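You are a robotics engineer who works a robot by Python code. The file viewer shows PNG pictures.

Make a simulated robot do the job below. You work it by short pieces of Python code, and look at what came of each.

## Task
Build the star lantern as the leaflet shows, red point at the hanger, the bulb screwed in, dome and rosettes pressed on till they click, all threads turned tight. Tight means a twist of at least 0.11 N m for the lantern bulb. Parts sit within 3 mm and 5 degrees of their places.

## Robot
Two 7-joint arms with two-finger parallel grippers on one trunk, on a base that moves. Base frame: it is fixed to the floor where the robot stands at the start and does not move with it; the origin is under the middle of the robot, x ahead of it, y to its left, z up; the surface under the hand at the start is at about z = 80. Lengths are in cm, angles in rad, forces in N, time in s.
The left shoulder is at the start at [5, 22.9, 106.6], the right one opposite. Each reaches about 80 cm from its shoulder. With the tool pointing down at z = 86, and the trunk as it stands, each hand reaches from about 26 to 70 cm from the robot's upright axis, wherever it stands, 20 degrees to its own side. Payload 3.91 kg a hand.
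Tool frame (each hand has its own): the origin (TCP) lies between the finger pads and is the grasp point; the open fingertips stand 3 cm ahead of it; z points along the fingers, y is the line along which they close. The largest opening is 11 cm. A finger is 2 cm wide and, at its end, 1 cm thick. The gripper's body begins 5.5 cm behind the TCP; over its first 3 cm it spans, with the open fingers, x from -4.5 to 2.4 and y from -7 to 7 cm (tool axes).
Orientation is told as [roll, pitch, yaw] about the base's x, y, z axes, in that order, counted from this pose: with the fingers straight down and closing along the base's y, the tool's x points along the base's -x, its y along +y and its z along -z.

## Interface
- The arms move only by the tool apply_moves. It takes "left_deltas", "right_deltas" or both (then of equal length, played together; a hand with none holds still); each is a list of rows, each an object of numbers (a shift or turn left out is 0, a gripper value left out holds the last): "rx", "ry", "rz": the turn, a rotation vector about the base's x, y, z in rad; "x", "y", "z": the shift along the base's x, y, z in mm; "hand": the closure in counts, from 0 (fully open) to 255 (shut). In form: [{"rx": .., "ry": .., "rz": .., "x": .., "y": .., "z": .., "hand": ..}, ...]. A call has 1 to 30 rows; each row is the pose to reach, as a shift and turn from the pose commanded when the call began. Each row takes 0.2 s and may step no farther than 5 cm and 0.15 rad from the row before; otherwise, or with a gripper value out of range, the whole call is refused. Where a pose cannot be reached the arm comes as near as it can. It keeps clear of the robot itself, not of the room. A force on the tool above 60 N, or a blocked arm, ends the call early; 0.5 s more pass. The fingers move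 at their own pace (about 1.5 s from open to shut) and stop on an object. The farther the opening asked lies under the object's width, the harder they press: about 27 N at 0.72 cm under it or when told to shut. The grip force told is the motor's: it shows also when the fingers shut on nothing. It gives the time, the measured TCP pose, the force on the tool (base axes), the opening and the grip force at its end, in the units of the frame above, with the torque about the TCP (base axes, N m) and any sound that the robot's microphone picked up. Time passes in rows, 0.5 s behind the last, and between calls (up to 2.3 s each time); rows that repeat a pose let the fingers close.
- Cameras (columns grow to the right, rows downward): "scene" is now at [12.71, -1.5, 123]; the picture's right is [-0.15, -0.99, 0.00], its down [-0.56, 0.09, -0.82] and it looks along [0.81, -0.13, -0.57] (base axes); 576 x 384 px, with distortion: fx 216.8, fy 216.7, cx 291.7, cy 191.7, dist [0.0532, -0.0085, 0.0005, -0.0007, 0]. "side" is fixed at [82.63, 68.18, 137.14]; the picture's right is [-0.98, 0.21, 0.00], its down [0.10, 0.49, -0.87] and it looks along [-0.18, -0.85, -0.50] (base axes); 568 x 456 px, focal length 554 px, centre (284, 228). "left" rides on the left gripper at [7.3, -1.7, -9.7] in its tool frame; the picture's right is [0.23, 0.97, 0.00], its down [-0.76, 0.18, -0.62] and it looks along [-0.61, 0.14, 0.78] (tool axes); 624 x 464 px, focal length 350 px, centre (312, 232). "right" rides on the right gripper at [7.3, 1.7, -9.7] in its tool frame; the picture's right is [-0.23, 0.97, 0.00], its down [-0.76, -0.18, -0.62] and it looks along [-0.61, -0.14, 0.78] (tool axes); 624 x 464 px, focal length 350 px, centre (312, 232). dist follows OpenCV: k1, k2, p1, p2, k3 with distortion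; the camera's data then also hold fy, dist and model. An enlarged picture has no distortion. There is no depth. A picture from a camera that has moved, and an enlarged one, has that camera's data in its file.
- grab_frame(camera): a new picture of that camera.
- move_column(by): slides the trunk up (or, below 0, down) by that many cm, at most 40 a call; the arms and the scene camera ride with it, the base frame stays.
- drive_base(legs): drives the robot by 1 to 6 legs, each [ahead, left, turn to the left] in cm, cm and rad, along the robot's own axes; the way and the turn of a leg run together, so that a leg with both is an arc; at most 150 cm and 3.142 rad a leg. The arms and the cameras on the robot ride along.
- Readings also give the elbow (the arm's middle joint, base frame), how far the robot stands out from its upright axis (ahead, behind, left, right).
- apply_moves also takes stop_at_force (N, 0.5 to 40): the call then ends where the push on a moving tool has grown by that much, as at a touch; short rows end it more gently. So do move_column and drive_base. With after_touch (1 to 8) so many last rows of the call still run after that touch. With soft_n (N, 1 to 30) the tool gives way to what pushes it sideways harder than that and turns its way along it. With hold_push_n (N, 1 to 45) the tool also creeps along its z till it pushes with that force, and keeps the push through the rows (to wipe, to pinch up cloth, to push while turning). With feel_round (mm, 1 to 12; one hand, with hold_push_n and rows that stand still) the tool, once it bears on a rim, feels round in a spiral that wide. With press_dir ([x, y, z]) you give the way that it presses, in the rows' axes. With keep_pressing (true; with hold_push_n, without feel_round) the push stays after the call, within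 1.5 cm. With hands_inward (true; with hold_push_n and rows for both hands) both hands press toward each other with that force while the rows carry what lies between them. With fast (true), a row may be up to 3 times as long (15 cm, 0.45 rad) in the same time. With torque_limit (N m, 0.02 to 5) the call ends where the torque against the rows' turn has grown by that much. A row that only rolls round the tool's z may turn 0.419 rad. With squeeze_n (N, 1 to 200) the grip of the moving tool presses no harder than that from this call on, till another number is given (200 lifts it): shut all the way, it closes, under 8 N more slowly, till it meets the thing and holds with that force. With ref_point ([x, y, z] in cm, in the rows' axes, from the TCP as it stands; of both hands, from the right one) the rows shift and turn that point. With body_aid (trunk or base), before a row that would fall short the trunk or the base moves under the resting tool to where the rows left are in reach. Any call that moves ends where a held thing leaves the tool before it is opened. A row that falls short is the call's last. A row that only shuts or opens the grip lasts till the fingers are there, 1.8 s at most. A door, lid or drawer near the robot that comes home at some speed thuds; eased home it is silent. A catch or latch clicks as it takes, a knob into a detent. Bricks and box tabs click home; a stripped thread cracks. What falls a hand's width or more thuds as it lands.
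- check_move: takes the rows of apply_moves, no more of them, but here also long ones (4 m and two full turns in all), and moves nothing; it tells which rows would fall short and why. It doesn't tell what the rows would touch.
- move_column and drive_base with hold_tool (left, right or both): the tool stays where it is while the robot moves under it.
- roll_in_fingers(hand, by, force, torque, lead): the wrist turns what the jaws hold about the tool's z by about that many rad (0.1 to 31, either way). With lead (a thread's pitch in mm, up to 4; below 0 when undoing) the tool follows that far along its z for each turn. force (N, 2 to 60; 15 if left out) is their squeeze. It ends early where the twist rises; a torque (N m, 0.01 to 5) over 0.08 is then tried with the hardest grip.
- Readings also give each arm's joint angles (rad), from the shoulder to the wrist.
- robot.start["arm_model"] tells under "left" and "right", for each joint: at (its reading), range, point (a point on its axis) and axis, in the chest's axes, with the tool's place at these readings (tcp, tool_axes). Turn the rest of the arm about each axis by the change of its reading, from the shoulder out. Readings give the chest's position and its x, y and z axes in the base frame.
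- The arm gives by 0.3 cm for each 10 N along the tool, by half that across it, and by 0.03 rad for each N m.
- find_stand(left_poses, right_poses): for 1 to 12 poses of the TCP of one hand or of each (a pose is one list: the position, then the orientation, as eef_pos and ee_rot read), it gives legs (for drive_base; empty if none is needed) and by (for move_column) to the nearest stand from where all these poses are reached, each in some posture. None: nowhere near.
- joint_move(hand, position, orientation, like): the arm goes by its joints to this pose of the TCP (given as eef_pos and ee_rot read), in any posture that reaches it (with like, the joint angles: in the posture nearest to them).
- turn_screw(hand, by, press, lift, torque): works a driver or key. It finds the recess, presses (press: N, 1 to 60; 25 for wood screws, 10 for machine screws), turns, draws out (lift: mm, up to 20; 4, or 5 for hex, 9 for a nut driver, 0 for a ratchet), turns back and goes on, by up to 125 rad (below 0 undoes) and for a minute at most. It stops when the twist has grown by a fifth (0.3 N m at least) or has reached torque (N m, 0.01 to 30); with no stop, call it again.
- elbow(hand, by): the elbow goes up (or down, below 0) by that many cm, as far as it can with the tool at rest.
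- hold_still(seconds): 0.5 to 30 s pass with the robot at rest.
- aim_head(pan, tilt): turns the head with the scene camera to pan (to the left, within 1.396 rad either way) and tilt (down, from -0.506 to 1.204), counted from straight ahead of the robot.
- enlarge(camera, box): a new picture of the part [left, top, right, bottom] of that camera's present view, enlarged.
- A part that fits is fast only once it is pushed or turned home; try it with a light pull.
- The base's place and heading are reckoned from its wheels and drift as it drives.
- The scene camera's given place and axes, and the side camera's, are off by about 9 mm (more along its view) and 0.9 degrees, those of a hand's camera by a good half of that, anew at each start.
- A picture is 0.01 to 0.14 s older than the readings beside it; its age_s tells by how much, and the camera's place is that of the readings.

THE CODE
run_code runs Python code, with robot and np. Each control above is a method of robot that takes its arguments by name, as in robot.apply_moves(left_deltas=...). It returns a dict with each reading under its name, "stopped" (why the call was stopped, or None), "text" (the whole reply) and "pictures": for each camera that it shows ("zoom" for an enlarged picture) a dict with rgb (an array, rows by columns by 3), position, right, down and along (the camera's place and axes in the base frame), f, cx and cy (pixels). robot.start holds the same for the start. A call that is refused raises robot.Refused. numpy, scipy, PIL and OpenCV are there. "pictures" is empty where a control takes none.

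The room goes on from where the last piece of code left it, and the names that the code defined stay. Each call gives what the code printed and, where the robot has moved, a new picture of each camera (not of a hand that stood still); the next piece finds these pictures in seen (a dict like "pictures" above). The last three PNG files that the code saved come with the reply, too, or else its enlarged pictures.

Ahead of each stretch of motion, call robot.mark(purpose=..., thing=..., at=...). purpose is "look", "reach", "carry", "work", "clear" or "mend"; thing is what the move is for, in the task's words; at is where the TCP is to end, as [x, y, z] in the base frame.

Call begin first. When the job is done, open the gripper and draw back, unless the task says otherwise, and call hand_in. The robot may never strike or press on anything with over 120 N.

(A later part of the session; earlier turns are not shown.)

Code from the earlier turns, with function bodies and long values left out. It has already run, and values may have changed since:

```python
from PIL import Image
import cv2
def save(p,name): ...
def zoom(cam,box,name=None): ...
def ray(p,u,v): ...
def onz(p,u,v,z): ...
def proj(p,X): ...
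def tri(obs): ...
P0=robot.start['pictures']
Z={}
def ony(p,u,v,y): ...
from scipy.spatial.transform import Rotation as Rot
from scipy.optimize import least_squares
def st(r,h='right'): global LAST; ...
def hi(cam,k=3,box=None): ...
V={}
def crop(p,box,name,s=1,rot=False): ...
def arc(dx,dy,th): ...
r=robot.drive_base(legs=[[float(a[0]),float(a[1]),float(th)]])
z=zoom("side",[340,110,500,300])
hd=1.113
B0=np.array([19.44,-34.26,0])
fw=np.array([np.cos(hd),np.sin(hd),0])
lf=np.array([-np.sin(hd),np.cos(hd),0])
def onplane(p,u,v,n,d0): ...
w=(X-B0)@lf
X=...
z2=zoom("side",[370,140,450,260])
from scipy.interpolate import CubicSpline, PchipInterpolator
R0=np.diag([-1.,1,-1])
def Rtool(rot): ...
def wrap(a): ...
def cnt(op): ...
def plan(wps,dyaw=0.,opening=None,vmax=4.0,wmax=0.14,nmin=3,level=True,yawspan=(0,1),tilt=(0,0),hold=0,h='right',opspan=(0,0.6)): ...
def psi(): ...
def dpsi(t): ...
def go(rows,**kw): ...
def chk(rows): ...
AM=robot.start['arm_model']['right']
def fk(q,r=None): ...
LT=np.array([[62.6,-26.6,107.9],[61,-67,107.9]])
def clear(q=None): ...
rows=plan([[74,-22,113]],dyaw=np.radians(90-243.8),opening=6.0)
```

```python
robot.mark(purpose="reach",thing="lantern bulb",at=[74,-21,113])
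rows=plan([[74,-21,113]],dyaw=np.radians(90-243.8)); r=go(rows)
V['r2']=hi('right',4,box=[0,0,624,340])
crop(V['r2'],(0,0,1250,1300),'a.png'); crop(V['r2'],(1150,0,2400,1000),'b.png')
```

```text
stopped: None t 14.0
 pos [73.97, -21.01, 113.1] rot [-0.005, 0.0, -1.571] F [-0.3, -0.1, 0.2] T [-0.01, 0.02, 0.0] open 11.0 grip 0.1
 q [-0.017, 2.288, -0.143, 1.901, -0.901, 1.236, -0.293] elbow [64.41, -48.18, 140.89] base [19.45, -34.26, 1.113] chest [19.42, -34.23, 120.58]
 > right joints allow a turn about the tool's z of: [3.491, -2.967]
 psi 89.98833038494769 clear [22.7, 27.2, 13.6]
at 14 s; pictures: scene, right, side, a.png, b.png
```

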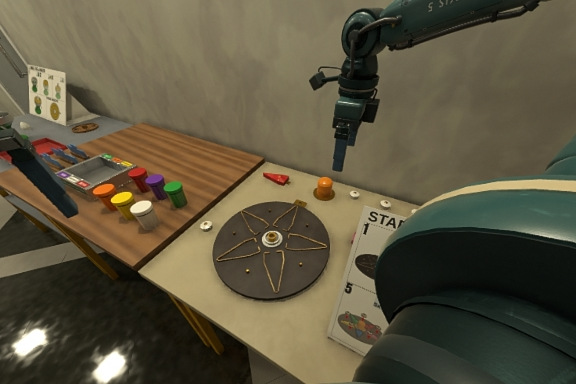

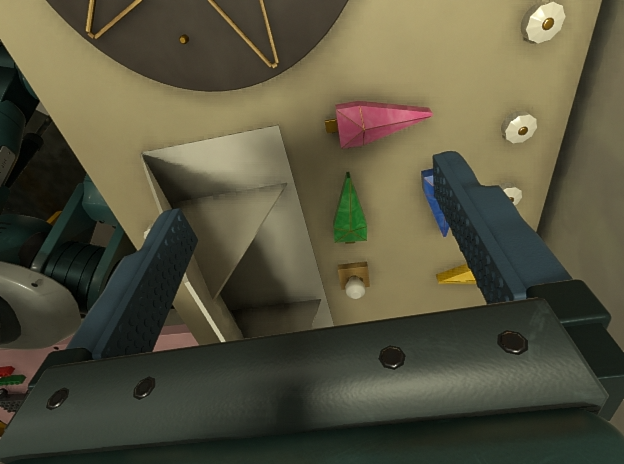

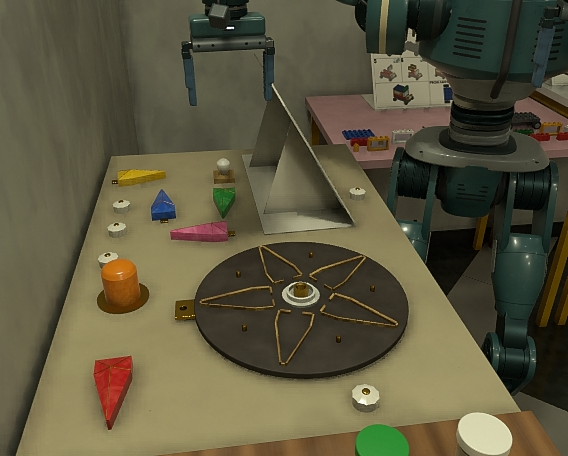

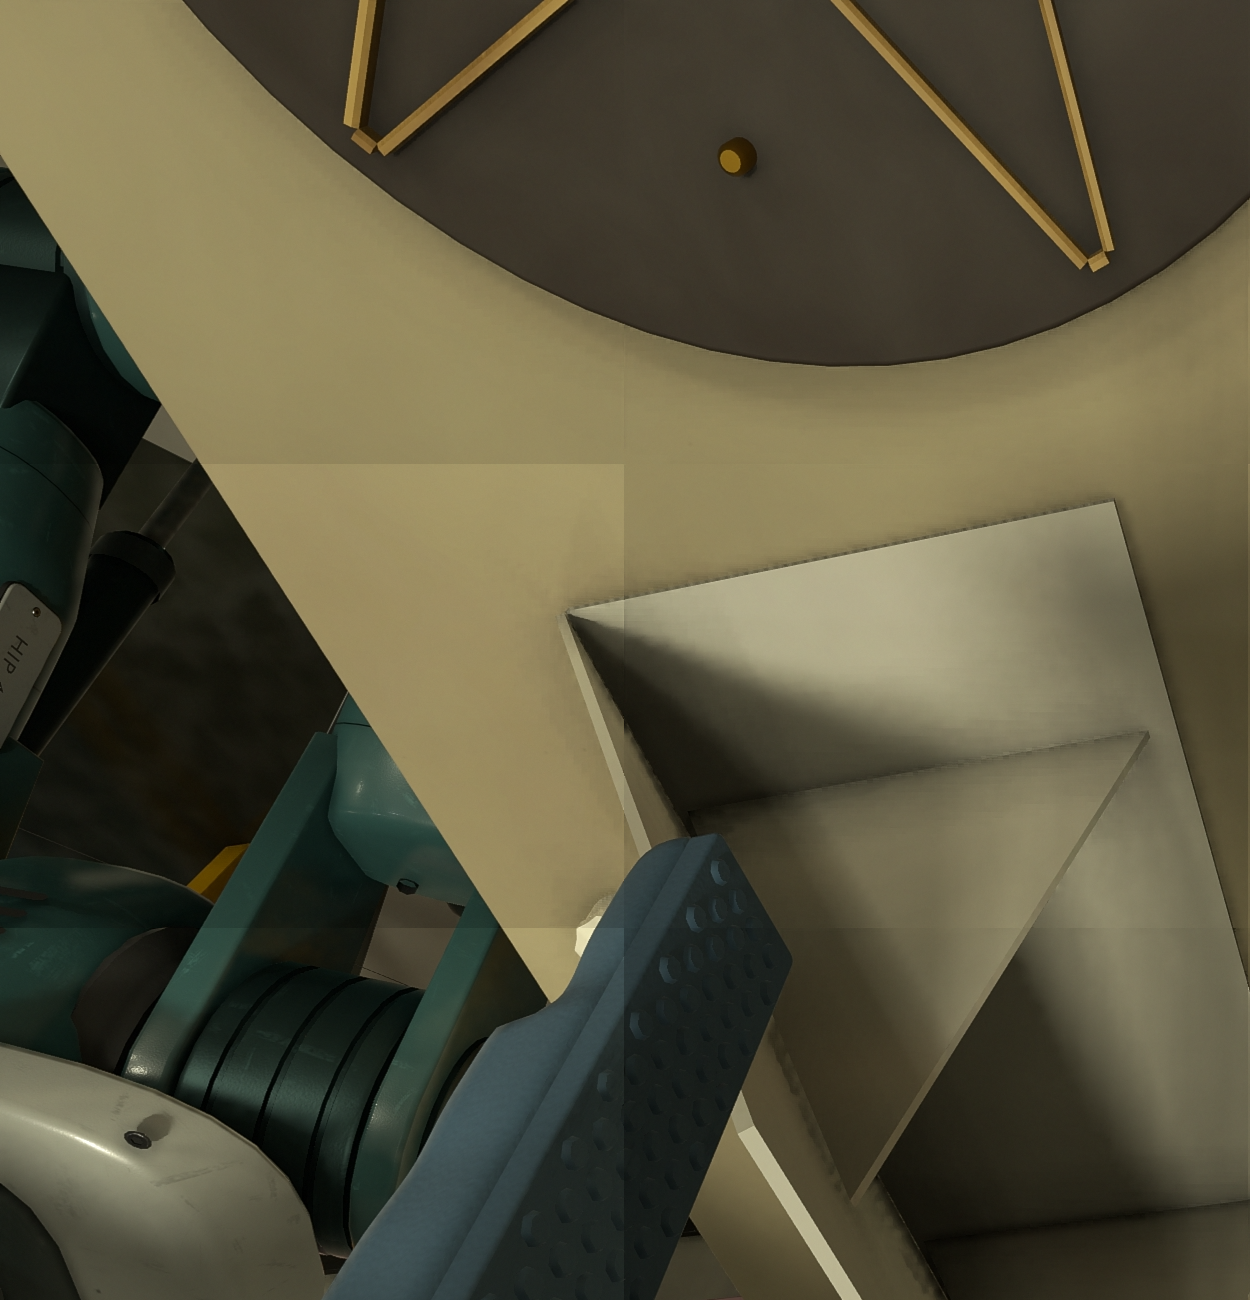

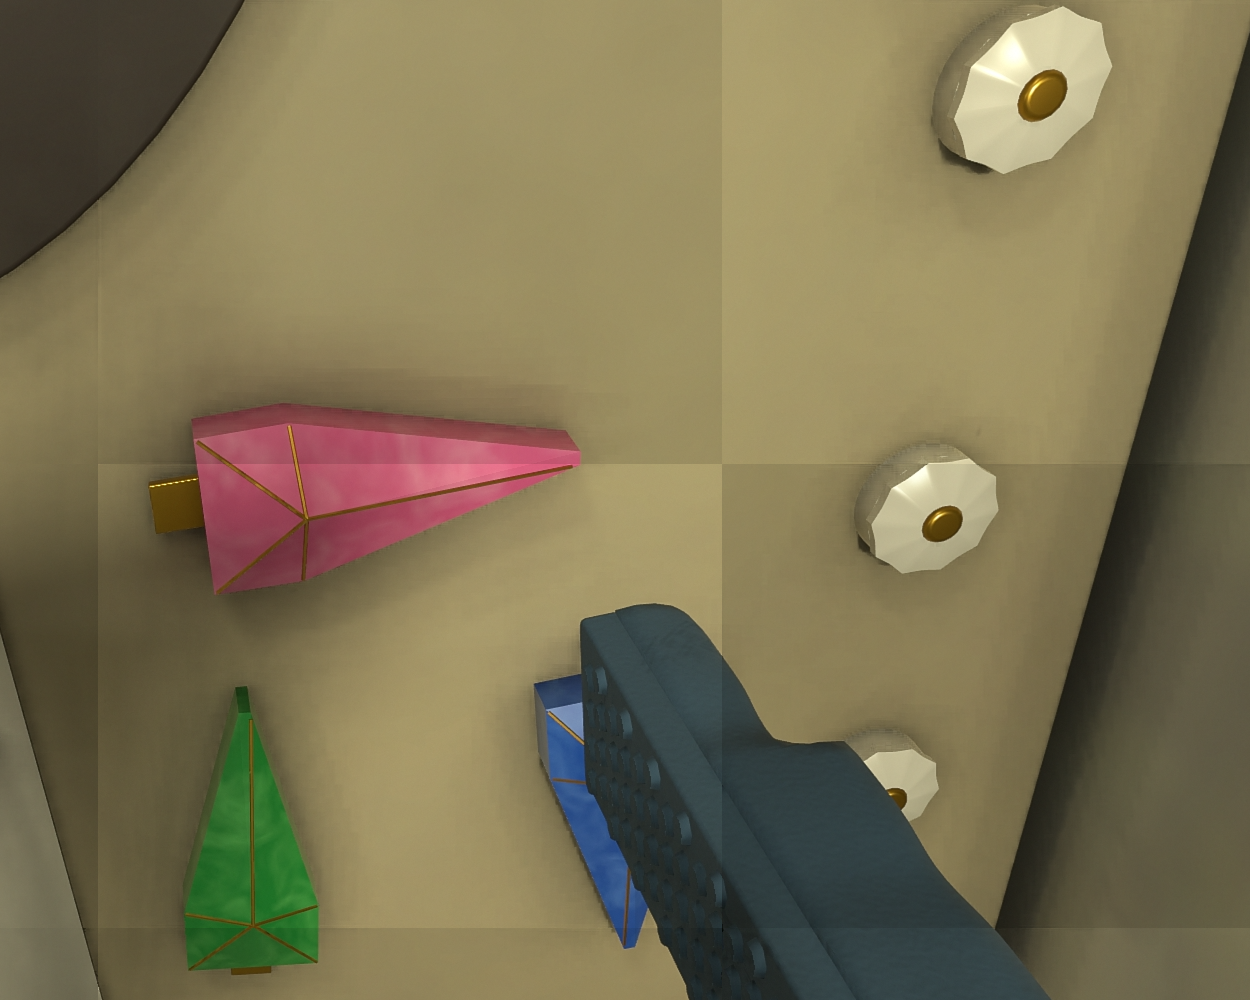

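```python
for k in ('r0','s0','l0'): V[k]['stand']=0
for k in ('r1','s1','l1','r2'): V[k]['stand']=1
V['side0']['stand']=0
for k,cam in (('scene_plate','scene'),('side_plate','side'),('left_plate','left'),('right_plate','right'),('side_far','side'),('scene_far','scene'),('side_dome','side'),('side_red','side')):
    V[k]=dict(Z[k]); V[k]['cam']=cam; V[k]['stand']=0
OBS=[]
def add(v,off=(0,0),s=1,**kw):
    for n,(u,w) in kw.items():
        OBS[:]=[o for o in OBS if not(o[0]==v and o[1]==n)]
        OBS.append((v,n,off[0]+u/s,off[1]+w/s))
add('r0',(1550,200),peg2=(507,199.5),peg1=(776.5,362),peg3=(176,451),peg0=(583.5,653.5),sock=(464,501),T3=(237,211),T2=(792,120),T1=(809,535),T4=(77,632),far1=(67.5,1027))
add('r1',(820,0),peg3=(413.3,29.5),peg2=(816.5,187),peg1=(752.7,583),peg0=(413.7,678.7),peg4=(186.5,397.5),sock=(516.5,408.5),T4=(125,96.5),T0=(186,630),T1=(614,758),T2=(956.5,401),rosl=(891.5,750.5))
add('r1',far2=(147,304),far1=(421,550),pinkA=(550,44),redA=(1011,984))
add('r2',peg3=(730.5,161),T3=(362,143),T4=(1099,263))
add('r2',(1150,0),far1=(1042.5,95.5),far2=(942.5,523.5),pinkA=(306,519),greenA=(253,926))
add('scene_plate',sock=(291,145),peg2=(293.5,281),peg1=(116,201),peg3=(464,182),peg4=(380,77),T0=(289.5,41),T1=(78,129),T2=(127,311),T3=(458,291),T4=(497,109))
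add('side_plate',sock=(297,172.5),peg2=(460,173),peg1=(383,288),peg3=(320,98),peg4=(154.5,141),peg0=(168.5,263),T0=(70,207),T1=(256.5,349),T2=(516,261),T3=(441,105),T4=(207,83),rosl=(445,412))
add('left_plate',sock=(203.5,325),peg2=(229.5,145),peg1=(403.5,315),T2=(413,175),T3=(35,69),rosl=(569,337))
add('right_plate',sock=(436,309),peg2=(486,97),peg0=(511,406),T3=(274,103),T4=(139,391))
add('side_far',far1=(45,414),far2=(76,306),pinkA=(414,299),greenA=(457,180))
add('scene_far',far1=(223,127),far2=(367,122),pinkA=(386,235))
add('side_red',redA=(264,121))
PAR={'plate':np.array([64.5,-4,-0.06]),'geo':np.array([12.,83,16.3,82.6,84.]),'st0':np.zeros(3)}
for c in ('right','left','scene','side'): PAR['c_'+c]=np.zeros(6)
PRI={'c_right':[.5]*3+[.009]*3,'c_left':[.5]*3+[.009]*3,'c_scene':[.9,.9,1.3]+[.016]*3,'c_side':[.9,.9,1.3]+[.016]*3}
def Rz(a): c,s=np.cos(a),np.sin(a); return np.array([[c,-s,0],[s,c,0],[0,0,1.]])
def camof(v,P=None,local=False):
    P=P or PAR; p=V[v] if isinstance(v,str) else v
    Rm=np.stack([p['right'],p['down'],p['along']],1); o=np.array(p['position'],float)
    c=P['c_'+p['cam']]; o=o+Rm@c[:3]; Rm=Rm@cv2.Rodrigues(c[3:].copy())[0]
    if isinstance(v,str) and 'n_'+v in P and not local:
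        n=P['n_'+v]; o=o+n[:3]; Rm=cv2.Rodrigues(n[3:].copy())[0]@Rm
    k='st%d'%p['stand']
    if k in P and not local:
        s=P[k]; cc=np.array([64.5,-4,0]); o=Rz(s[2])@(o-cc)+cc+[s[0],s[1],0]; Rm=Rz(s[2])@Rm
    return dict(position=o,right=Rm[:,0],down=Rm[:,1],along=Rm[:,2],f=p['f'],cx=p['cx'],cy=p['cy'],rgb=p['rgb'])
def pt(n,P=None):
    P=P or PAR; c=P['plate']; g=P['geo']
    if n=='sock': return np.array([c[0],c[1],g[4]])
    if n[:3]=='peg': a=c[2]+np.radians(36+72*int(n[3])); return np.array([c[0]+g[0]*np.cos(a),c[1]+g[0]*np.sin(a),g[1]])
    if n[0]=='T' and len(n)==2: a=c[2]+np.radians(72*int(n[1])); return np.array([c[0]+g[2]*np.cos(a),c[1]+g[2]*np.sin(a),g[3]])
    return P['p_'+n]
EXTRA=[]
def BA(verbose=True):
    for v,n,u,w in OBS:
        if V[v]['cam']!='side' and 'n_'+v not in PAR: PAR['n_'+v]=np.zeros(6); PRI['n_'+v]=[.06]*3+[.0012]*3
        if not(n=='sock' or n[:3]=='peg' or (n[0]=='T' and len(n)==2)) and 'p_'+n not in PAR:
            PAR['p_'+n]=tri([(camof(a),c,d) for a,b,c,d in OBS if b==n])[0]
    keys=list(PAR); idx=np.r_[0,np.cumsum([len(PAR[k]) for k in keys])]
    def un(x): return {k:x[idx[i]:idx[i+1]] for i,k in enumerate(keys)}
    views=sorted({o[0] for o in OBS}); by={v:[o for o in OBS if o[0]==v] for v in views}
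    def res(x):
        P=un(x); out=[]
        for v in views:
            c=camof(v,P); out.append((np.atleast_2d(proj(c,np.array([pt(o[1],P) for o in by[v]])))-np.array([o[2:] for o in by[v]])).ravel()/1.0)
        for k in PRI: out.append(P[k]/np.array(PRI[k]))
        for f in EXTRA: out.append(f(P))
        return np.concatenate(out)
    s=least_squares(res,np.concatenate([PAR[k] for k in keys]),loss='soft_l1',f_scale=2.,x_scale='jac')
    PAR.update({k:v.copy() for k,v in un(s.x).items()}); sg=un(np.sqrt(np.diag(np.linalg.pinv(s.jac.T@s.jac))))
    for k in keys:
        if verbose or k in('plate','geo','c_right') or k[:2]=='st':
            if k[:2]!='n_' or verbose==2: print(k,np.round(PAR[k],4).tolist(),'+-',sg[k])
    for v in views:
        c=camof(v); e=np.atleast_2d(proj(c,np.array([pt(o[1]) for o in by[v]])))-np.array([o[2:] for o in by[v]])
        bad=[(o[1],np.round(x,1).tolist()) for o,x in zip(by[v],e) if np.abs(x).max()>2]
        if verbose or bad: print(v,'rms %.2f'%np.sqrt((e**2).mean()),bad)
BA(2)
crop(V['r2'],(1280,980,1560,1260),'a.png',s=3); zb=zoom('side',[200,150,248,190],'b.png'); V['side_bulb']=dict(zb,cam='side',stand=0)
```

```text
plate [65.671, -5.0149, -0.0766] +- [0.088 0.094 0.005]
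geo [12.1836, 81.9868, 16.4122, 81.6391, 83.0261] +- [0.063 0.418 0.084 0.419 0.418]
st0 [0.605, -1.3888, -0.0072] +- [0.206 0.201 0.002]
c_right [0.5487, -0.8849, -0.5836, -0.0006, -0.0139, 0.0038] +- [0.092 0.249 0.3   0.002 0.003 0.004]
c_left [0.2566, 0.1794, -0.2713, -0.0058, 0.0038, -0.0086] +- [0.306 0.33  0.323 0.006 0.006 0.005]
c_scene [-0.2104, 0.5086, 1.1952, -0.0128, -0.0029, 0.0] +- [0.286 0.372 0.302 0.003 0.005 0.004]
c_side [-0.1903, 0.2178, 0.2347, -0.005, -0.0051, -0.0042] +- [0.536 0.425 0.601 0.002 0.004 0.003]
n_r0 [-0.0103, 0.0169, -0.0195, 0.0001, 0.0008, 0.0005] +- [0.054 0.054 0.054 0.001 0.001 0.001]
p_far1 [97.5453, -23.7944, 81.6232] +- [0.184 0.16  0.427]
n_r1 [-0.0079, -0.0032, -0.0005, -0.0, -0.0002, 0.0004] +- [0.06  0.06  0.051 0.001 0.001 0.001]
p_rosl [62.347, 17.5907, 81.7291] +- [0.187 0.205 0.42 ]
p_far2 [96.4908, -35.084, 81.6231] +- [0.197 0.179 0.432]
p_pinkA [77.8401, -29.9885, 82.6752] +- [0.104 0.101 0.425]
p_redA [95.2293, 6.9179, 82.6177] +- [0.205 0.205 0.419]
n_r2 [0.0079, 0.0032, -0.0019, -0.0001, -0.0003, -0.0004] +- [0.06  0.06  0.05  0.001 0.001 0.001]
p_greenA [73.6393, -44.9484, 82.4902] +- [0.15  0.24  0.467]
n_scene_plate [-0.0016, 0.009, -0.0067, 0.0001, 0.0001, 0.0002] +- [0.059 0.057 0.058 0.001 0.001 0.001]
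n_left_plate [-0.0012, 0.0034, 0.0045, -0.0, -0.0001, 0.0001] +- [0.06  0.06  0.06  0.001 0.001 0.001]
n_right_plate [0.0098, -0.0212, 0.0216, -0.0003, -0.0007, -0.0007] +- [0.054 0.055 0.056 0.001 0.001 0.001]
n_scene_far [0.0025, -0.0081, 0.0036, -0.0001, -0.0, -0.0002] +- [0.059 0.057 0.058 0.001 0.001 0.001]
left_plate rms 0.68 []
r0 rms 0.40 []
r1 rms 0.34 []
r2 rms 0.17 []
right_plate rms 0.67 []
scene_far rms 0.33 []
scene_plate rms 0.53 []
side_far rms 0.23 []
side_plate rms 0.76 [('sock', [0.5, 2.3])]
side_red rms 0.06 []
at 14 s; pictures: a.png, b.png
```

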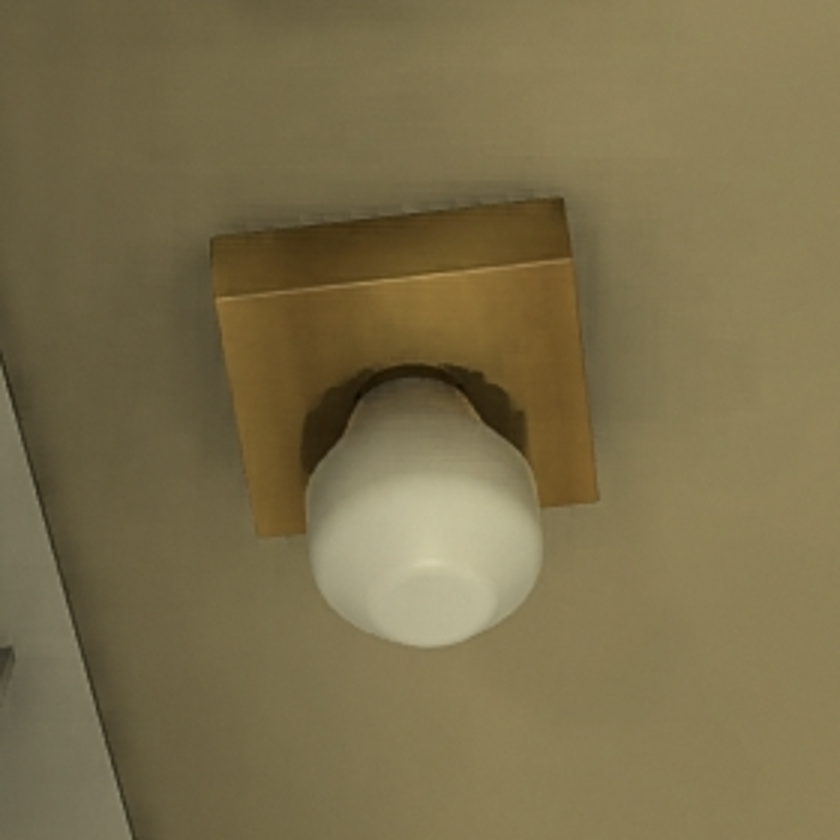

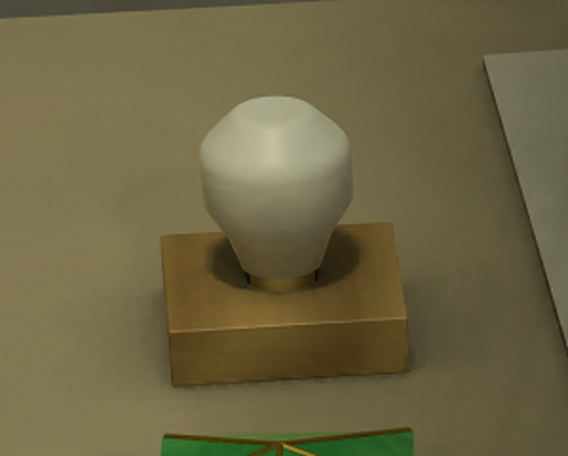

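```python
def toolpt(v,x): p=V[v]; return p['tcp']+np.array(x,float)@Rtool(p['rot']).T
c=camof('r2',local=True)
for x in ([1,-5.5,3],[-1,-5.5,3],[1,5.5,3],[-1,5.5,3]): print(x,proj(c,toolpt('r2',x)),proj(V['r2'],toolpt('r2',x)))
crop(V['r2'],(620,800,860,1040),'a.png',s=4); crop(V['r2'],(1660,580,1900,820),'b.png',s=4)
add('r2',(1280,980),3,bulbT=(432,605),blkA=(217,297),blkB=(571,258),blkC=(599,500),blkD=(258,537),blkA0=(210,240),blkB0=(563,198))
add('side_bulb',bulbT=(272,110),blkA=(405,320),blkB=(169,331),blkC=(160,236),blkD=(393,224),blkA0=(408,372),blkB0=(173,385))
V['side_hip']=dict(z2,cam='side',stand=0)
add('side_hip',s=2,bolt=(607,612),screw=(653,92)); add('r2',bolt=(407,886),screw=(138,1139))
BA()
cr=camof('r2');cs=camof('side_hip')
# thigh's outer front edge as the meet of two planes
def plane(c,a,b):
    o,d1=ray(c,*a);_,d2=ray(c,*b);n=np.cross(d1,d2);n/=np.linalg.norm(n);return n,n@o
def line2(pl1,pl2,z):
    return np.linalg.solve(np.array([pl1[0],pl2[0],[0,0,1]]),[pl1[1],pl2[1],z])
p1=plane(cr,(497,927),(420,1110));p2=plane(cs,(390/2,495/2),(420/2,300/2))
for zz in (84,80,77.5,75): print('thigh',line2(p1,p2,zz))
print('edge',onz(cr,497,922,80),onz(cr,350,695,80),onz(cs,390/2,495/2,80))
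```

```text
[1, -5.5, 3] [723.559 848.339] [732.042 759.499]
[-1, -5.5, 3] [802.068 982.186] [811.357 905.865]
[1, 5.5, 3] [1749.136  634.194] [1808.042  531.373]
[-1, 5.5, 3] [1753.694  801.054] [1805.397  713.179]
plate [65.6669, -5.0124, -0.0764] +- [0.088 0.094 0.005]
geo [12.1831, 81.9926, 16.4115, 81.6446, 83.0319] +- [0.062 0.417 0.084 0.418 0.417]
st0 [0.6141, -1.3918, -0.0072] +- [0.204 0.201 0.002]
c_right [0.5476, -0.8996, -0.5868, -0.0008, -0.0137, 0.0036] +- [0.087 0.247 0.301 0.002 0.003 0.004]
c_left [0.2572, 0.1726, -0.2842, -0.0058, 0.0039, -0.0088] +- [0.305 0.33  0.323 0.006 0.006 0.005]
c_scene [-0.2017, 0.5151, 1.1853, -0.0127, -0.0032, -0.0002] +- [0.285 0.372 0.303 0.003 0.005 0.004]
c_side [-0.2427, 0.2316, 0.2114, -0.0048, -0.0043, -0.004] +- [0.53  0.418 0.601 0.002 0.004 0.003]
p_far1 [97.5248, -23.7767, 81.6503] +- [0.183 0.159 0.427]
p_rosl [62.3442, 17.5962, 81.7264] +- [0.187 0.204 0.421]
p_far2 [96.4695, -35.0569, 81.6562] +- [0.196 0.176 0.432]
p_pinkA [77.8334, -29.9742, 82.6967] +- [0.103 0.099 0.423]
p_redA [95.2286, 6.9251, 82.6339] +- [0.205 0.205 0.42 ]
p_greenA [73.6343, -44.9203, 82.521] +- [0.15  0.215 0.453]
p_bulbT [72.3212, -56.51, 84.6227] +- [0.197 0.32  0.456]
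p_blkA [70.0358, -53.9587, 80.7306] +- [0.185 0.281 0.46 ]
p_blkB [74.95, -54.2173, 80.8352] +- [0.19  0.286 0.461]
p_blkC [74.6306, -59.2334, 80.7651] +- [0.212 0.347 0.474]
p_blkD [69.6215, -58.991, 80.6876] +- [0.208 0.341 0.473]
p_blkA0 [70.006, -54.0524, 79.4816] +- [0.185 0.281 0.464]
p_blkB0 [74.9428, -54.2987, 79.5522] +- [0.19  0.285 0.465]
p_bolt [28.3067, -41.0518, 71.2773] +- [0.264 0.253 0.473]
p_screw [30.7494, -37.8336, 90.5116] +- [0.236 0.224 0.412]
left_plate rms 0.68 []
r0 rms 0.40 []
r1 rms 0.35 []
r2 rms 0.26 []
right_plate rms 0.67 []
scene_far rms 0.33 []
scene_plate rms 0.53 []
side_bulb rms 0.15 []
side_far rms 0.28 []
side_hip rms 0.19 []
side_plate rms 0.78 [('sock', [0.5, 2.3])]
side_red rms 0.15 []
thigh [ 34.699 -43.334  84.   ]
thigh [ 35.663 -41.672  80.   ]
thigh [ 36.266 -40.633  77.5  ]
thigh [ 36.869 -39.594  75.   ]
edge [ 38.898 -38.623  80.   ] [ 39.615 -28.433  80.   ] [ 39.009 -34.561  80.   ]
at 14 s; pictures: a.png, b.png
```

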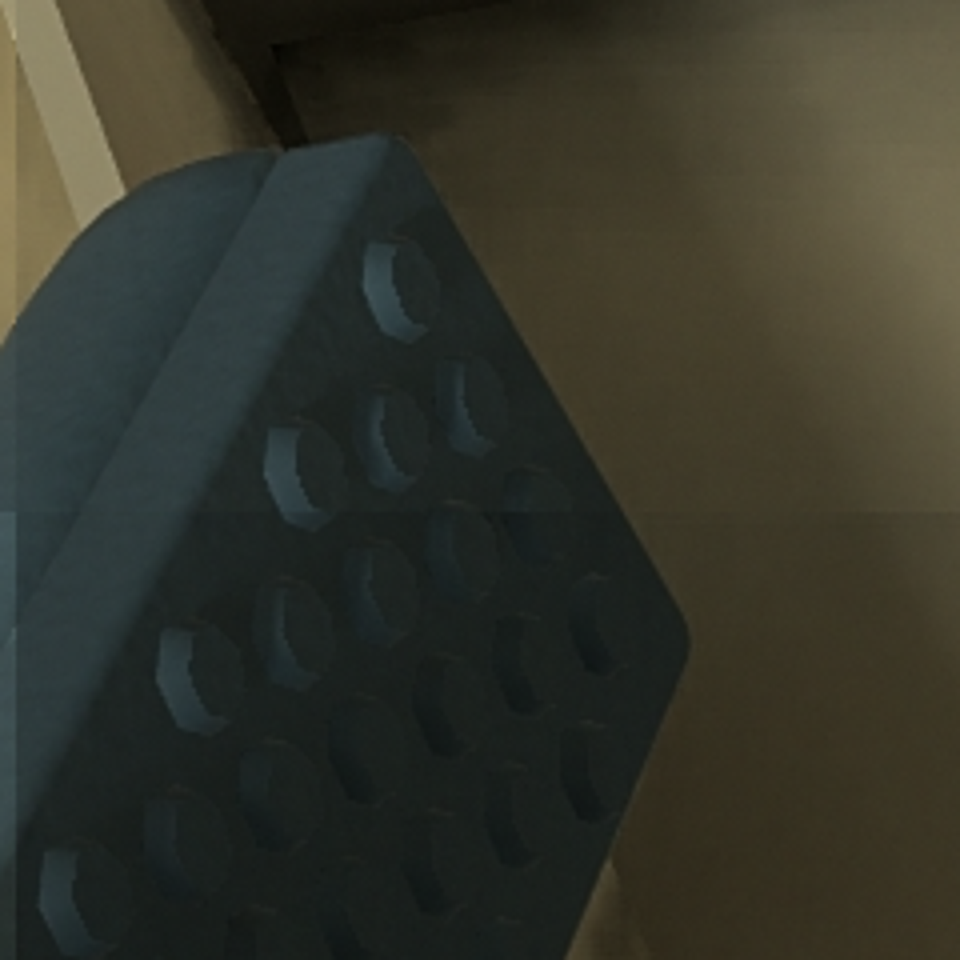

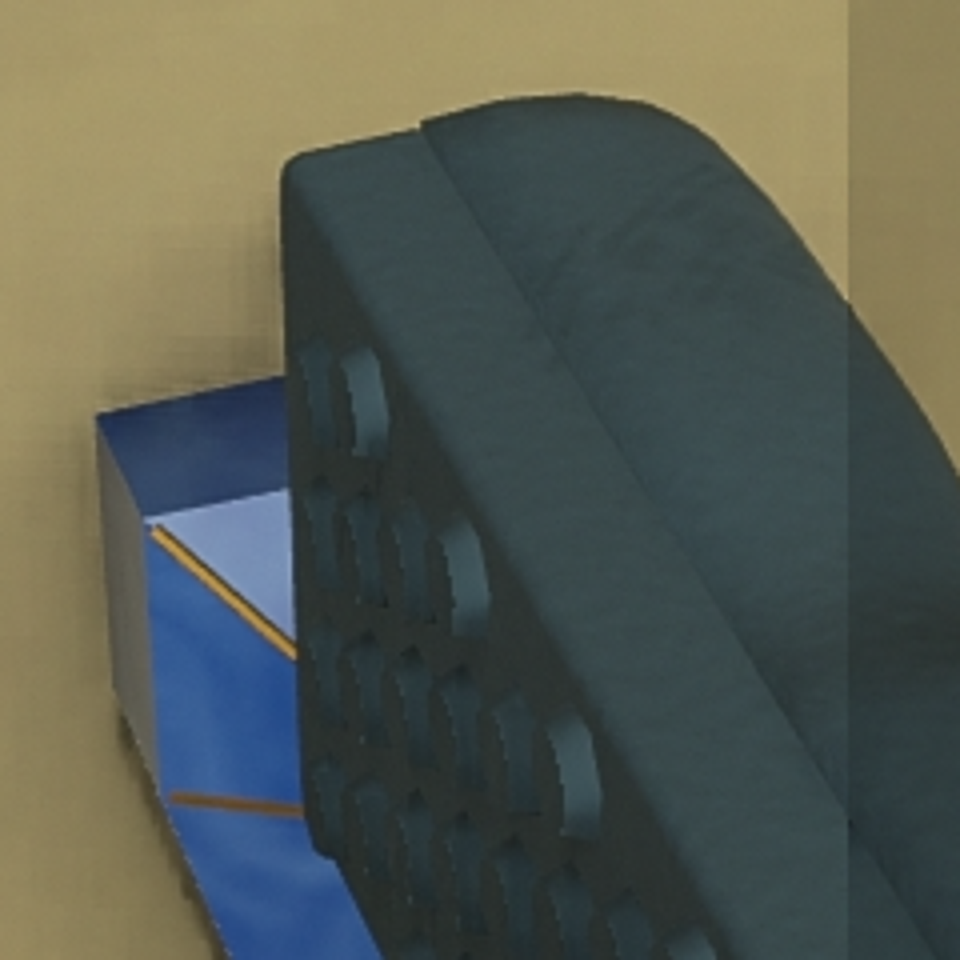

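```python
PAR['fing']=np.zeros(3); PRI['fing']=[.05,.1,.07]
# nominal mount in the tool frame
def mount(v):
    p=V[v]; Rt=Rtool(p['rot']); return Rt.T@(p['position']-p['tcp']), Rt.T@np.stack([p['right'],p['down'],p['along']],1)
ms=[mount(v) for v in ('r0','r1','r2')]; print([m[0] for m in ms])
mo=np.mean([m[0] for m in ms],0); mR=Rot.from_matrix(np.mean([m[1] for m in ms],0)).as_matrix()
V['tool']=dict(position=mo,right=mR[:,0],down=mR[:,1],along=mR[:,2],f=V['r2']['f'],cx=V['r2']['cx'],cy=V['r2']['cy'],cam='right',stand=1,rgb=V['r2']['rgb'])
def ex_f(P):
    w,o,z=P['fing']+[1,5.5,3]
    X=np.array([[w,-o,z],[-w,-o,z],[w,o,z],[-w,o,z]])
    return (proj(camof('tool',P,local=True),X)-np.array([[720,832],[793.7,960],[1730,619.5],[1737,792.5]])).ravel()/2.5
def ex_z(P):
    out=[]
    for g in (['far1','far2','far3','rosl','rosr'],['pinkA','redA','greenA','blueA','yellowA'],['blkA','blkB','blkC','blkD']):
        z=np.array([P['p_'+n][2] for n in g if 'p_'+n in P]); out.append((z-z.mean())/.02)
    return np.concatenate(out)
EXTRA[:]=[ex_f,ex_z]
BA(); print(ex_f(PAR)*2.5)
def circ(c,r,z,n=40): a=np.linspace(0,2*np.pi,n+1); return np.stack([c[0]+r*np.cos(a),c[1]+r*np.sin(a),np.full(n+1,z)],1)
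def overlay(c,polys,name,box=None,s=1,pad=60,col=(0,255,255)):
    U=[np.atleast_2d(proj(c,np.array(q))) for q in polys]
    if box is None:
        A=np.vstack(U); box=[int(A[:,0].min()-pad),int(A[:,1].min()-pad),int(A[:,0].max()+pad),int(A[:,1].max()+pad)]
    im=Image.fromarray(c['rgb']).crop(box); im=np.array(im.resize((int(im.width*s),int(im.height*s)),Image.BICUBIC))
    for u in U:
        q=((u-box[:2])*s-.5)*16
        if len(u)==1: cv2.circle(im,tuple(int(x) for x in q[0]),32,col,1,cv2.LINE_AA,4)
        else: cv2.polylines(im,[q.astype(np.int32)],False,col,1,cv2.LINE_AA,4)
    Image.fromarray(im).save(name); print(name,'box',box,'scale',s); return box
bc=np.mean([PAR['p_blk'+k] for k in 'ABCD'],0); bt=PAR['p_bulbT']; print(bc,bt)
cb=camof('side_bulb')
def profile(c,axis,uv):
    o,d=ray(c,*uv); t=((np.array(axis[:2])-o[:2])@d[:2])/(d[:2]@d[:2]); X=o+t*d; return round(np.linalg.norm(X[:2]-axis[:2]),2),round(X[2],2)
for uv in [(237,110),(307,108),(200,155),(350,150),(203,195),(353,190),(228,243),(333,235),(240,268),(322,264),(250,283),(315,280)]: print(uv,profile(cb,bt,uv))
```

```text
[array([ 7.352,  1.823, -9.681]), array([ 7.439,  1.715, -9.73 ]), array([ 7.33 ,  1.61 , -9.628])]
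plate [65.6148, -5.0392, -0.0717] +- [0.072 0.083 0.003]
geo [12.1694, 82.3627, 16.3935, 82.0163, 83.4022] +- [0.054 0.204 0.072 0.205 0.203]
st0 [0.6986, -1.5077, -0.0068] +- [0.176 0.139 0.002]
c_right [0.5202, -0.6761, -0.8362, -0.0005, -0.0112, -0.0002] +- [0.037 0.052 0.139 0.001 0.002 0.002]
c_left [0.2963, 0.2468, -0.6063, -0.0059, 0.005, -0.0126] +- [0.279 0.273 0.194 0.006 0.006 0.004]
c_scene [-0.0608, 0.3411, 0.9517, -0.0119, -0.0066, -0.0024] +- [0.249 0.229 0.221 0.003 0.004 0.003]
c_side [0.2524, 0.0381, 0.1069, -0.0039, -0.0082, -0.0055] +- [0.36  0.229 0.464 0.001 0.003 0.002]
p_far1 [97.504, -23.6343, 82.0595] +- [0.15  0.112 0.211]
p_rosl [62.1958, 17.5288, 82.065] +- [0.129 0.176 0.21 ]
p_far2 [96.5035, -34.902, 82.0615] +- [0.152 0.134 0.211]
p_pinkA [77.8894, -29.9295, 83.0391] +- [0.082 0.089 0.208]
p_redA [95.0722, 7.0258, 83.0281] +- [0.164 0.151 0.208]
p_greenA [73.7642, -44.7381, 83.0305] +- [0.105 0.155 0.209]
p_bulbT [72.504, -56.3156, 85.089] +- [0.131 0.274 0.232]
p_blkA [70.2192, -53.7466, 81.2285] +- [0.124 0.238 0.237]
p_blkB [75.1084, -54.144, 81.2375] +- [0.127 0.241 0.238]
p_blkC [74.8192, -59.0425, 81.233] +- [0.14  0.264 0.238]
p_blkD [69.8372, -58.6922, 81.2274] +- [0.138 0.262 0.238]
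p_blkA0 [70.1838, -53.8964, 79.9493] +- [0.125 0.245 0.245]
p_blkB0 [75.1089, -54.1175, 80.0228] +- [0.128 0.248 0.245]
p_bolt [28.507, -41.1673, 71.7048] +- [0.227 0.193 0.282]
p_screw [30.8945, -37.9792, 90.8737] +- [0.207 0.166 0.212]
fing [0.0101, 0.0532, 0.0102] +- [0.021 0.048 0.069]
left_plate rms 0.68 []
r0 rms 0.38 []
r1 rms 0.37 []
r2 rms 0.33 []
right_plate rms 0.68 []
scene_far rms 0.30 []
scene_plate rms 0.52 []
side_bulb rms 0.28 []
side_far rms 0.51 []
side_hip rms 0.20 []
side_plate rms 0.79 [('sock', [0.5, 2.3]), ('T0', [-0.7, 2.0])]
side_red rms 0.17 []
[-1.459 -1.139  2.194  4.772  0.701  2.034 -1.313 -5.255]
[ 72.496 -56.406  81.232] [ 72.504 -56.316  85.089]
(237, 110) (np.float64(0.74), np.float64(85.13))
(307, 108) (np.float64(0.72), np.float64(85.1))
(200, 155) (np.float64(1.56), np.float64(84.16))
(350, 150) (np.float64(1.57), np.float64(84.12))
(203, 195) (np.float64(1.56), np.float64(83.25))
(353, 190) (np.float64(1.58), np.float64(83.2))
(228, 243) (np.float64(1.1), np.float64(82.12))
(333, 235) (np.float64(1.11), np.float64(82.19))
(240, 268) (np.float64(0.88), np.float64(81.53))
(322, 264) (np.float64(0.85), np.float64(81.53))
(250, 283) (np.float64(0.69), np.float64(81.17))
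(315, 280) (np.float64(0.68), np.float64(81.17))
at 14 s; pictures: none, as the robot has not moved
```

```python
LT=LT+[0.45,-1.5,0]
robot.mark(purpose="reach",thing="lantern bulb",at=[72.5,-56.4,85.3])
rows=plan([[74,-43,100],[72.5,-56.3,92]],opening=5.5,vmax=3.5); chk(rows); r=go(rows)
def snap(name,box=[156,0,468,348],cam='right',k=4):
    V[name]=hi(cam,k,box=box); V[name]['stand']=STAND if cam!='side' else 0
    if cam=='right':
        m=mount(name); print(name,'mount',m[0],Rot.from_matrix(m[1]@mR.T).as_rotvec())
        V[name]['q']=LAST['right_joint angles']; V[name]['fk']=fk(LAST['right_joint angles'])
    return V[name]
STAND=1
snap('r3',[0,0,624,348]); crop(V['r3'],(900,100,1700,1000),'a.png'); crop(V['r3'],(1700,0,2496,900),'b.png')
```

```text
15 rows: every row is in reach
stopped: None t 17.4
 pos [72.61, -56.34, 91.99] rot [0.006, 0.002, -1.572] F [-0.2, 0.9, 0.2] T [-0.03, 0.02, 0.01] open 5.45 grip 0.1
 q [0.707, 2.358, -1.826, 2.018, -1.203, 0.55, -1.087] elbow [56.99, -62.32, 136.38] base [19.45, -34.26, 1.113] chest [19.42, -34.24, 120.58]
 > right joints allow a turn about the tool's z of: [6.109, -1.92]
 psi 89.93103460543459 clear [23.3, 10.5, 10.5]
r3 mount [ 7.311  1.63  -9.716] [-0.002  0.003 -0.002]
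at 17 s; pictures: scene, right, side, a.png, b.png
```

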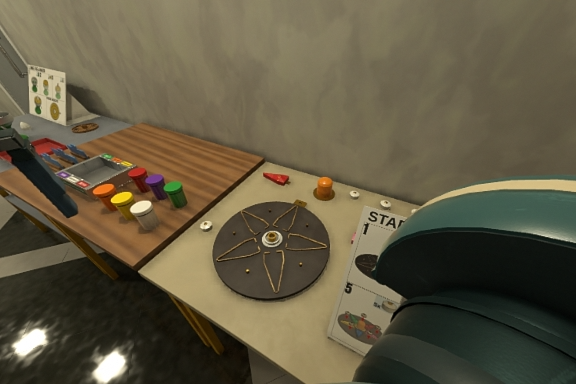

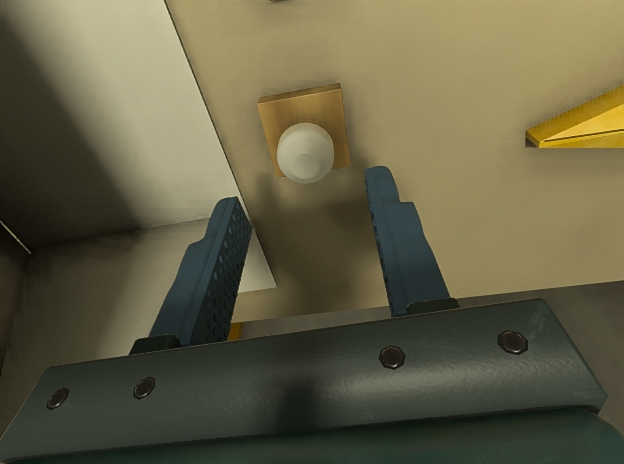

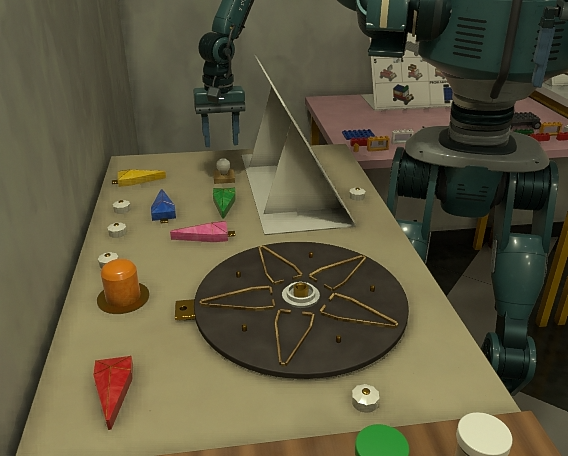

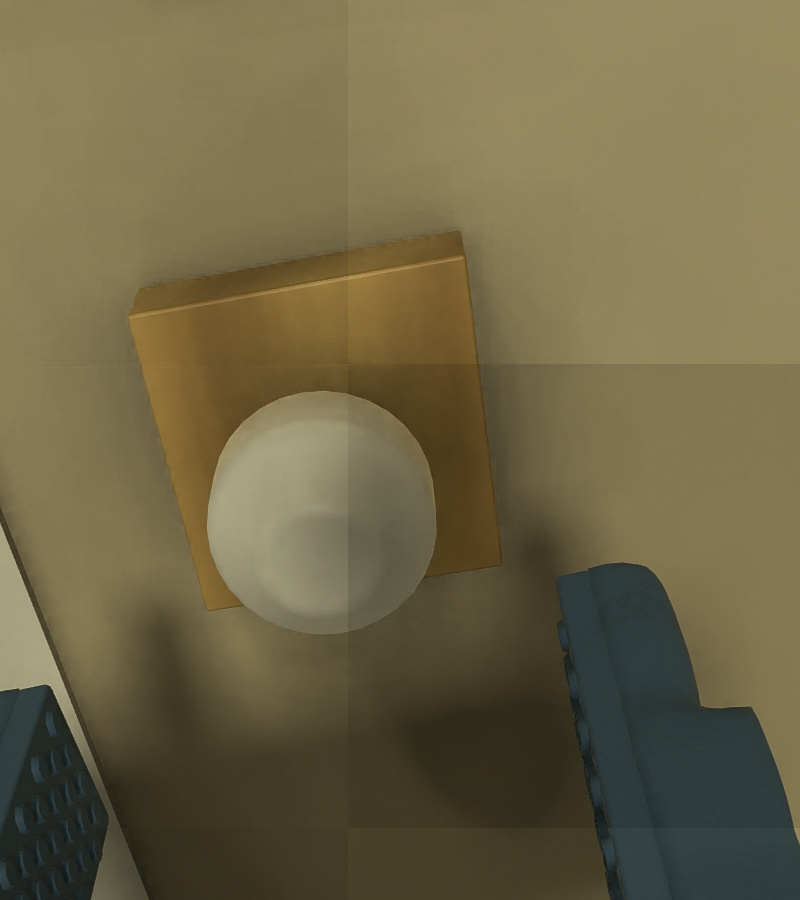

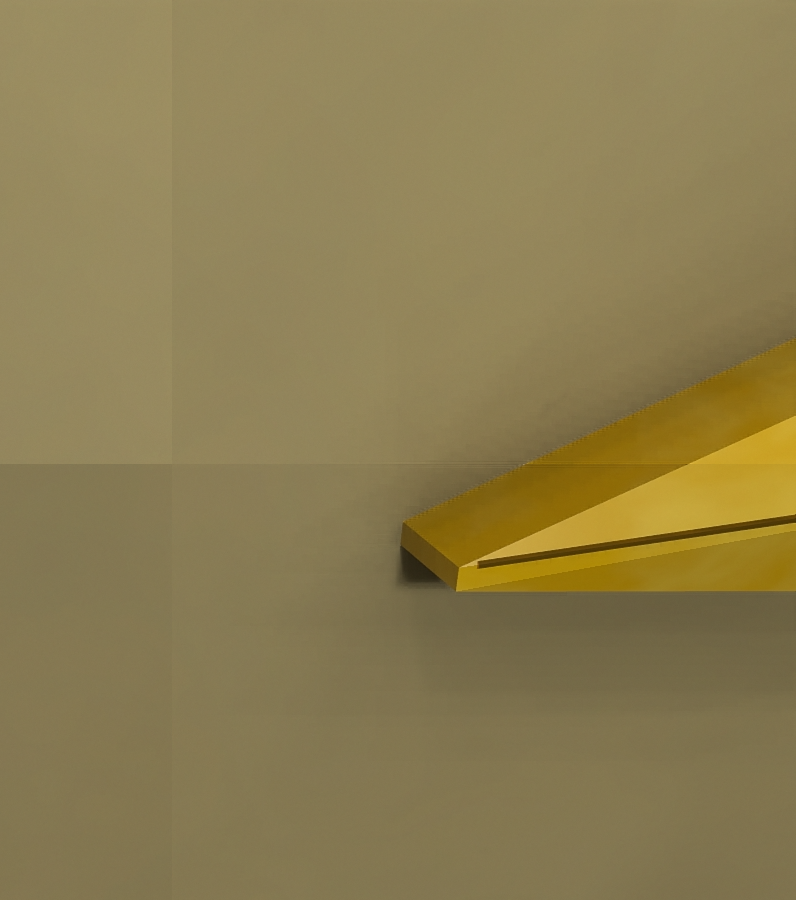

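```python
add('r3',(900,100),blkA=(129,317),blkB=(466,256),blkC=(502,566),blkD=(207,611),blkA0=(138,288),blkB0=(461,230))
# nominal mount from the start data
names=['r0','r1','r2','r3']
ms=[mount(v) for v in names]
print(np.mean([m[0] for m in ms],0)); print(np.mean([m[1] for m in ms],0).round(4).tolist())
print(P0['right']['right'].tolist(),P0['right']['down'].tolist(),P0['right']['along'].tolist())
az=np.arctan2(0.2276,0.9738); el=np.arctan2(0.6232,0.7821)
mR=np.array([[-np.sin(az),np.cos(az),0],[-np.cos(el)*np.cos(az),-np.cos(el)*np.sin(az),-np.sin(el)],[-np.sin(el)*np.cos(az),-np.sin(el)*np.sin(az),np.cos(el)]]).T
mo=np.array([7.5*np.cos(az),7.5*np.sin(az),-9.69]); print(mo,mR)
V['tool'].update(position=mo,right=mR[:,0],down=mR[:,1],along=mR[:,2])
def tcpcam(p):
    Rt=np.stack([p['right'],p['down'],p['along']],1)@mR.T
    return p['position']-Rt@mo, Rot.from_matrix(Rt@R0).as_euler('xyz')
for v in names: print(v,tcpcam(V[v]),V[v]['tcp'],V[v]['rot'])
print(tcpcam(P0['right']),robot.start['right_eef_pos'])
print(V['r3']['fk'][0][-1],Rot.from_matrix(V['r3']['fk'][1]@R0).as_euler('xyz'))
for i in range(3): print(tcpcam(robot.grab_frame(camera='right')['pictures']['right']))
BA(False)
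bc=np.mean([PAR['p_blk'+k] for k in 'ABCD'],0); bt=PAR['p_bulbT']; print(bc,bt,PAR['n_r3'],PAR['n_r2'],PAR['n_r1'])
overlay(camof('r3'),[circ(bc,1.57,bc[2]+2.9),circ(bc,1.57,bc[2]+2.0),circ(bc,.73,bc[2]+3.87)],'a.png',s=2.5)
```

```text
[ 7.358  1.694 -9.689]
[[-0.2283, -0.7623, -0.6057], [0.9736, -0.1784, -0.1424], [0.0005, -0.6222, 0.7829]]
[0.2279, 0.9737, -0.0001] [0.7613, -0.1783, 0.6233] [0.6069, -0.1421, -0.7819]
[ 7.303  1.707 -9.69 ] [[-0.228 -0.762 -0.607]
 [ 0.974 -0.178 -0.142]
 [ 0.    -0.623  0.782]]
r0 (array([ 37.688, -29.705, 125.117]), array([-0.001, -0.001, -0.001])) [ 37.74 -29.83 125.13] [-0.002 -0.001 -0.001]
r1 (array([ 62.688, -13.552, 125.12 ]), array([-0.   ,  0.   ,  1.112])) [ 62.74 -13.42 125.08] [0.    0.    1.114]
r2 (array([ 73.84 , -20.969, 113.033]), array([-0.007,  0.001, -1.572])) [ 73.97 -21.01 113.1 ] [-0.005  0.    -1.571]
r3 (array([ 72.548, -56.297,  91.987]), array([ 0.007,  0.006, -1.571])) [ 72.61 -56.34  91.99] [ 0.006  0.002 -1.572]
(array([ 37.654, -29.63 , 111.042]), array([-0., -0., -0.])) [37.65, -29.88, 111.02]
[ 72.551 -56.441  91.831] [ 0.006  0.003 -1.574]
(array([ 72.548, -56.297,  91.987]), array([ 0.007,  0.006, -1.571]))
(array([ 72.548, -56.297,  91.987]), array([ 0.007,  0.006, -1.571]))
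(array([ 72.548, -56.297,  91.987]), array([ 0.007,  0.006, -1.571]))
plate [65.6192, -5.0839, -0.072] +- [0.071 0.074 0.002]
geo [12.1501, 82.4114, 16.3666, 82.0653, 83.4484] +- [0.037 0.165 0.049 0.165 0.166]
st0 [0.7852, -1.4809, -0.0069] +- [0.144 0.108 0.002]
c_right [0.4931, -0.7642, -0.8229, -0.0016, -0.0113, 0.0001] +- [0.03  0.052 0.116 0.001 0.002 0.002]
side_plate rms 0.80 [('sock', [0.5, 2.3])]
[ 72.462 -56.489  81.248] [ 72.478 -56.355  85.124] [-0.003  0.02  -0.037  0.    -0.    -0.   ] [ 0.02  -0.007  0.026 -0.001 -0.    -0.   ] [-0.016 -0.013 -0.005 -0.    -0.     0.001]
a.png box [1049, 438, 1396, 791] scale 2.5
at 17 s; pictures: a.png
```

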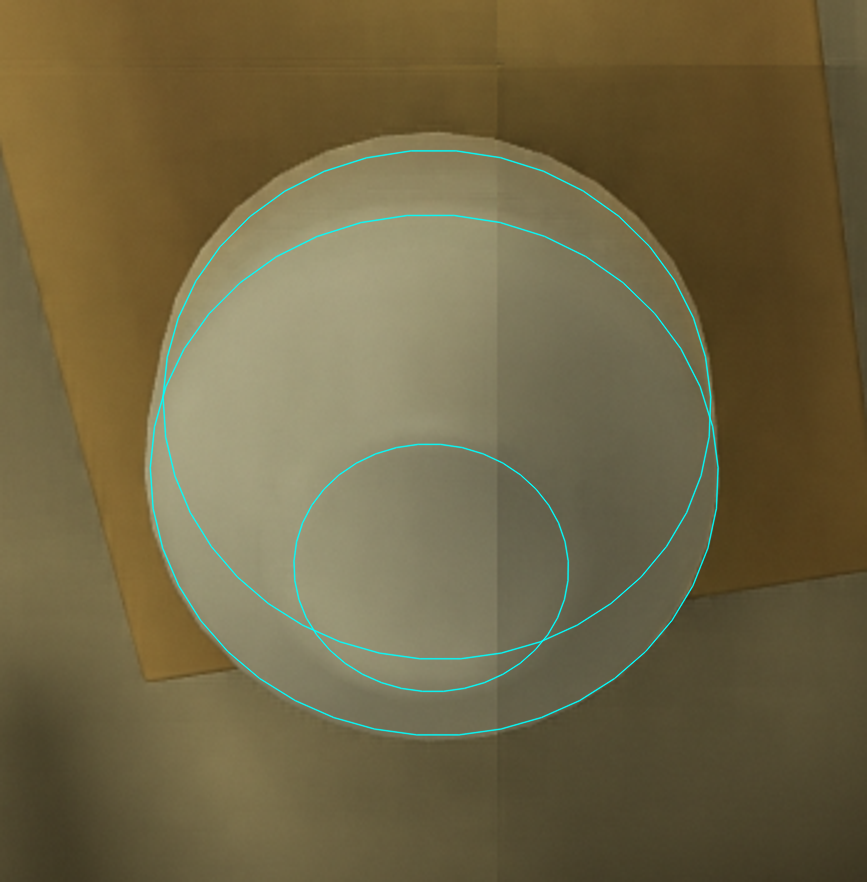

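```python
def st(r,h='right'):
    global LAST
    LAST=dict(r)
    p=r['pictures'].get('right') or robot.grab_frame(camera='right')['pictures']['right']
    pc,rc=tcpcam(p); LAST['right_eef_pos']=pc; LAST['right_ee_rot']=rc
    print('stopped:',r['stopped'],'t',r.get('clock'))
    print(' pos',pc,'rot',rc,'(read',r[h+'_eef_pos'],r[h+'_ee_rot'],') F',r[h+'_contact_force'],'T',r[h+'_ft_torque'],'open',r[h+'_opening'],'grip',r[h+'_finger_force'])
    print(' q',r[h+'_joint angles'],'elbow',r[h+'_elbow'],'base',r['robot x, y, heading'],'chest',r['chest position'])
    known=('clock','left_','right_','trunk','robot x','stands','chest','head pan')
    for l in r['text'].split('\n'):
        if not l.startswith(known) or 'mean' in l: print(' >',l)
st(r)
def still(n=1,**kw): return [dict(x=0,y=0,z=0,**kw) for _ in range(n)]
robot.mark(purpose="reach",thing="lantern bulb",at=[72.45,-56.45,85.4])
rows=plan([[72.45,-56.45,89],[72.45,-56.45,85.4]],vmax=2.0); r=go(rows)
```

```text
stopped: None t 17.4
 pos [ 72.548 -56.297  91.987] rot [ 0.007  0.006 -1.571] (read [72.61, -56.34, 91.99] [0.006, 0.002, -1.572] ) F [-0.2, 0.9, 0.2] T [-0.03, 0.02, 0.01] open 5.45 grip 0.1
 q [0.707, 2.358, -1.826, 2.018, -1.203, 0.55, -1.087] elbow [56.99, -62.32, 136.38] base [19.45, -34.26, 1.113] chest [19.42, -34.24, 120.58]
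 > right joints allow a turn about the tool's z of: [6.109, -1.92]
stopped: None t 18.9
 pos [ 72.329 -56.52   85.403] rot [ 0.001 -0.007 -1.572] (read [72.56, -56.55, 85.26] [0.0, -0.007, -1.571] ) F [0.5, 0.6, 0.2] T [0.0, 0.01, -0.01] open 5.45 grip 0.1
 q [0.682, 2.147, -1.955, 1.922, -1.279, 0.372, -0.988] elbow [61.77, -60.88, 132.19] base [19.45, -34.26, 1.113] chest [19.43, -34.23, 120.58]
 > right joints allow a turn about the tool's z of: [6.109, -2.094]
 psi 89.91649489494569 clear [21.0, 8.6, 11.1]
at 19 s; pictures: scene, right, side
```

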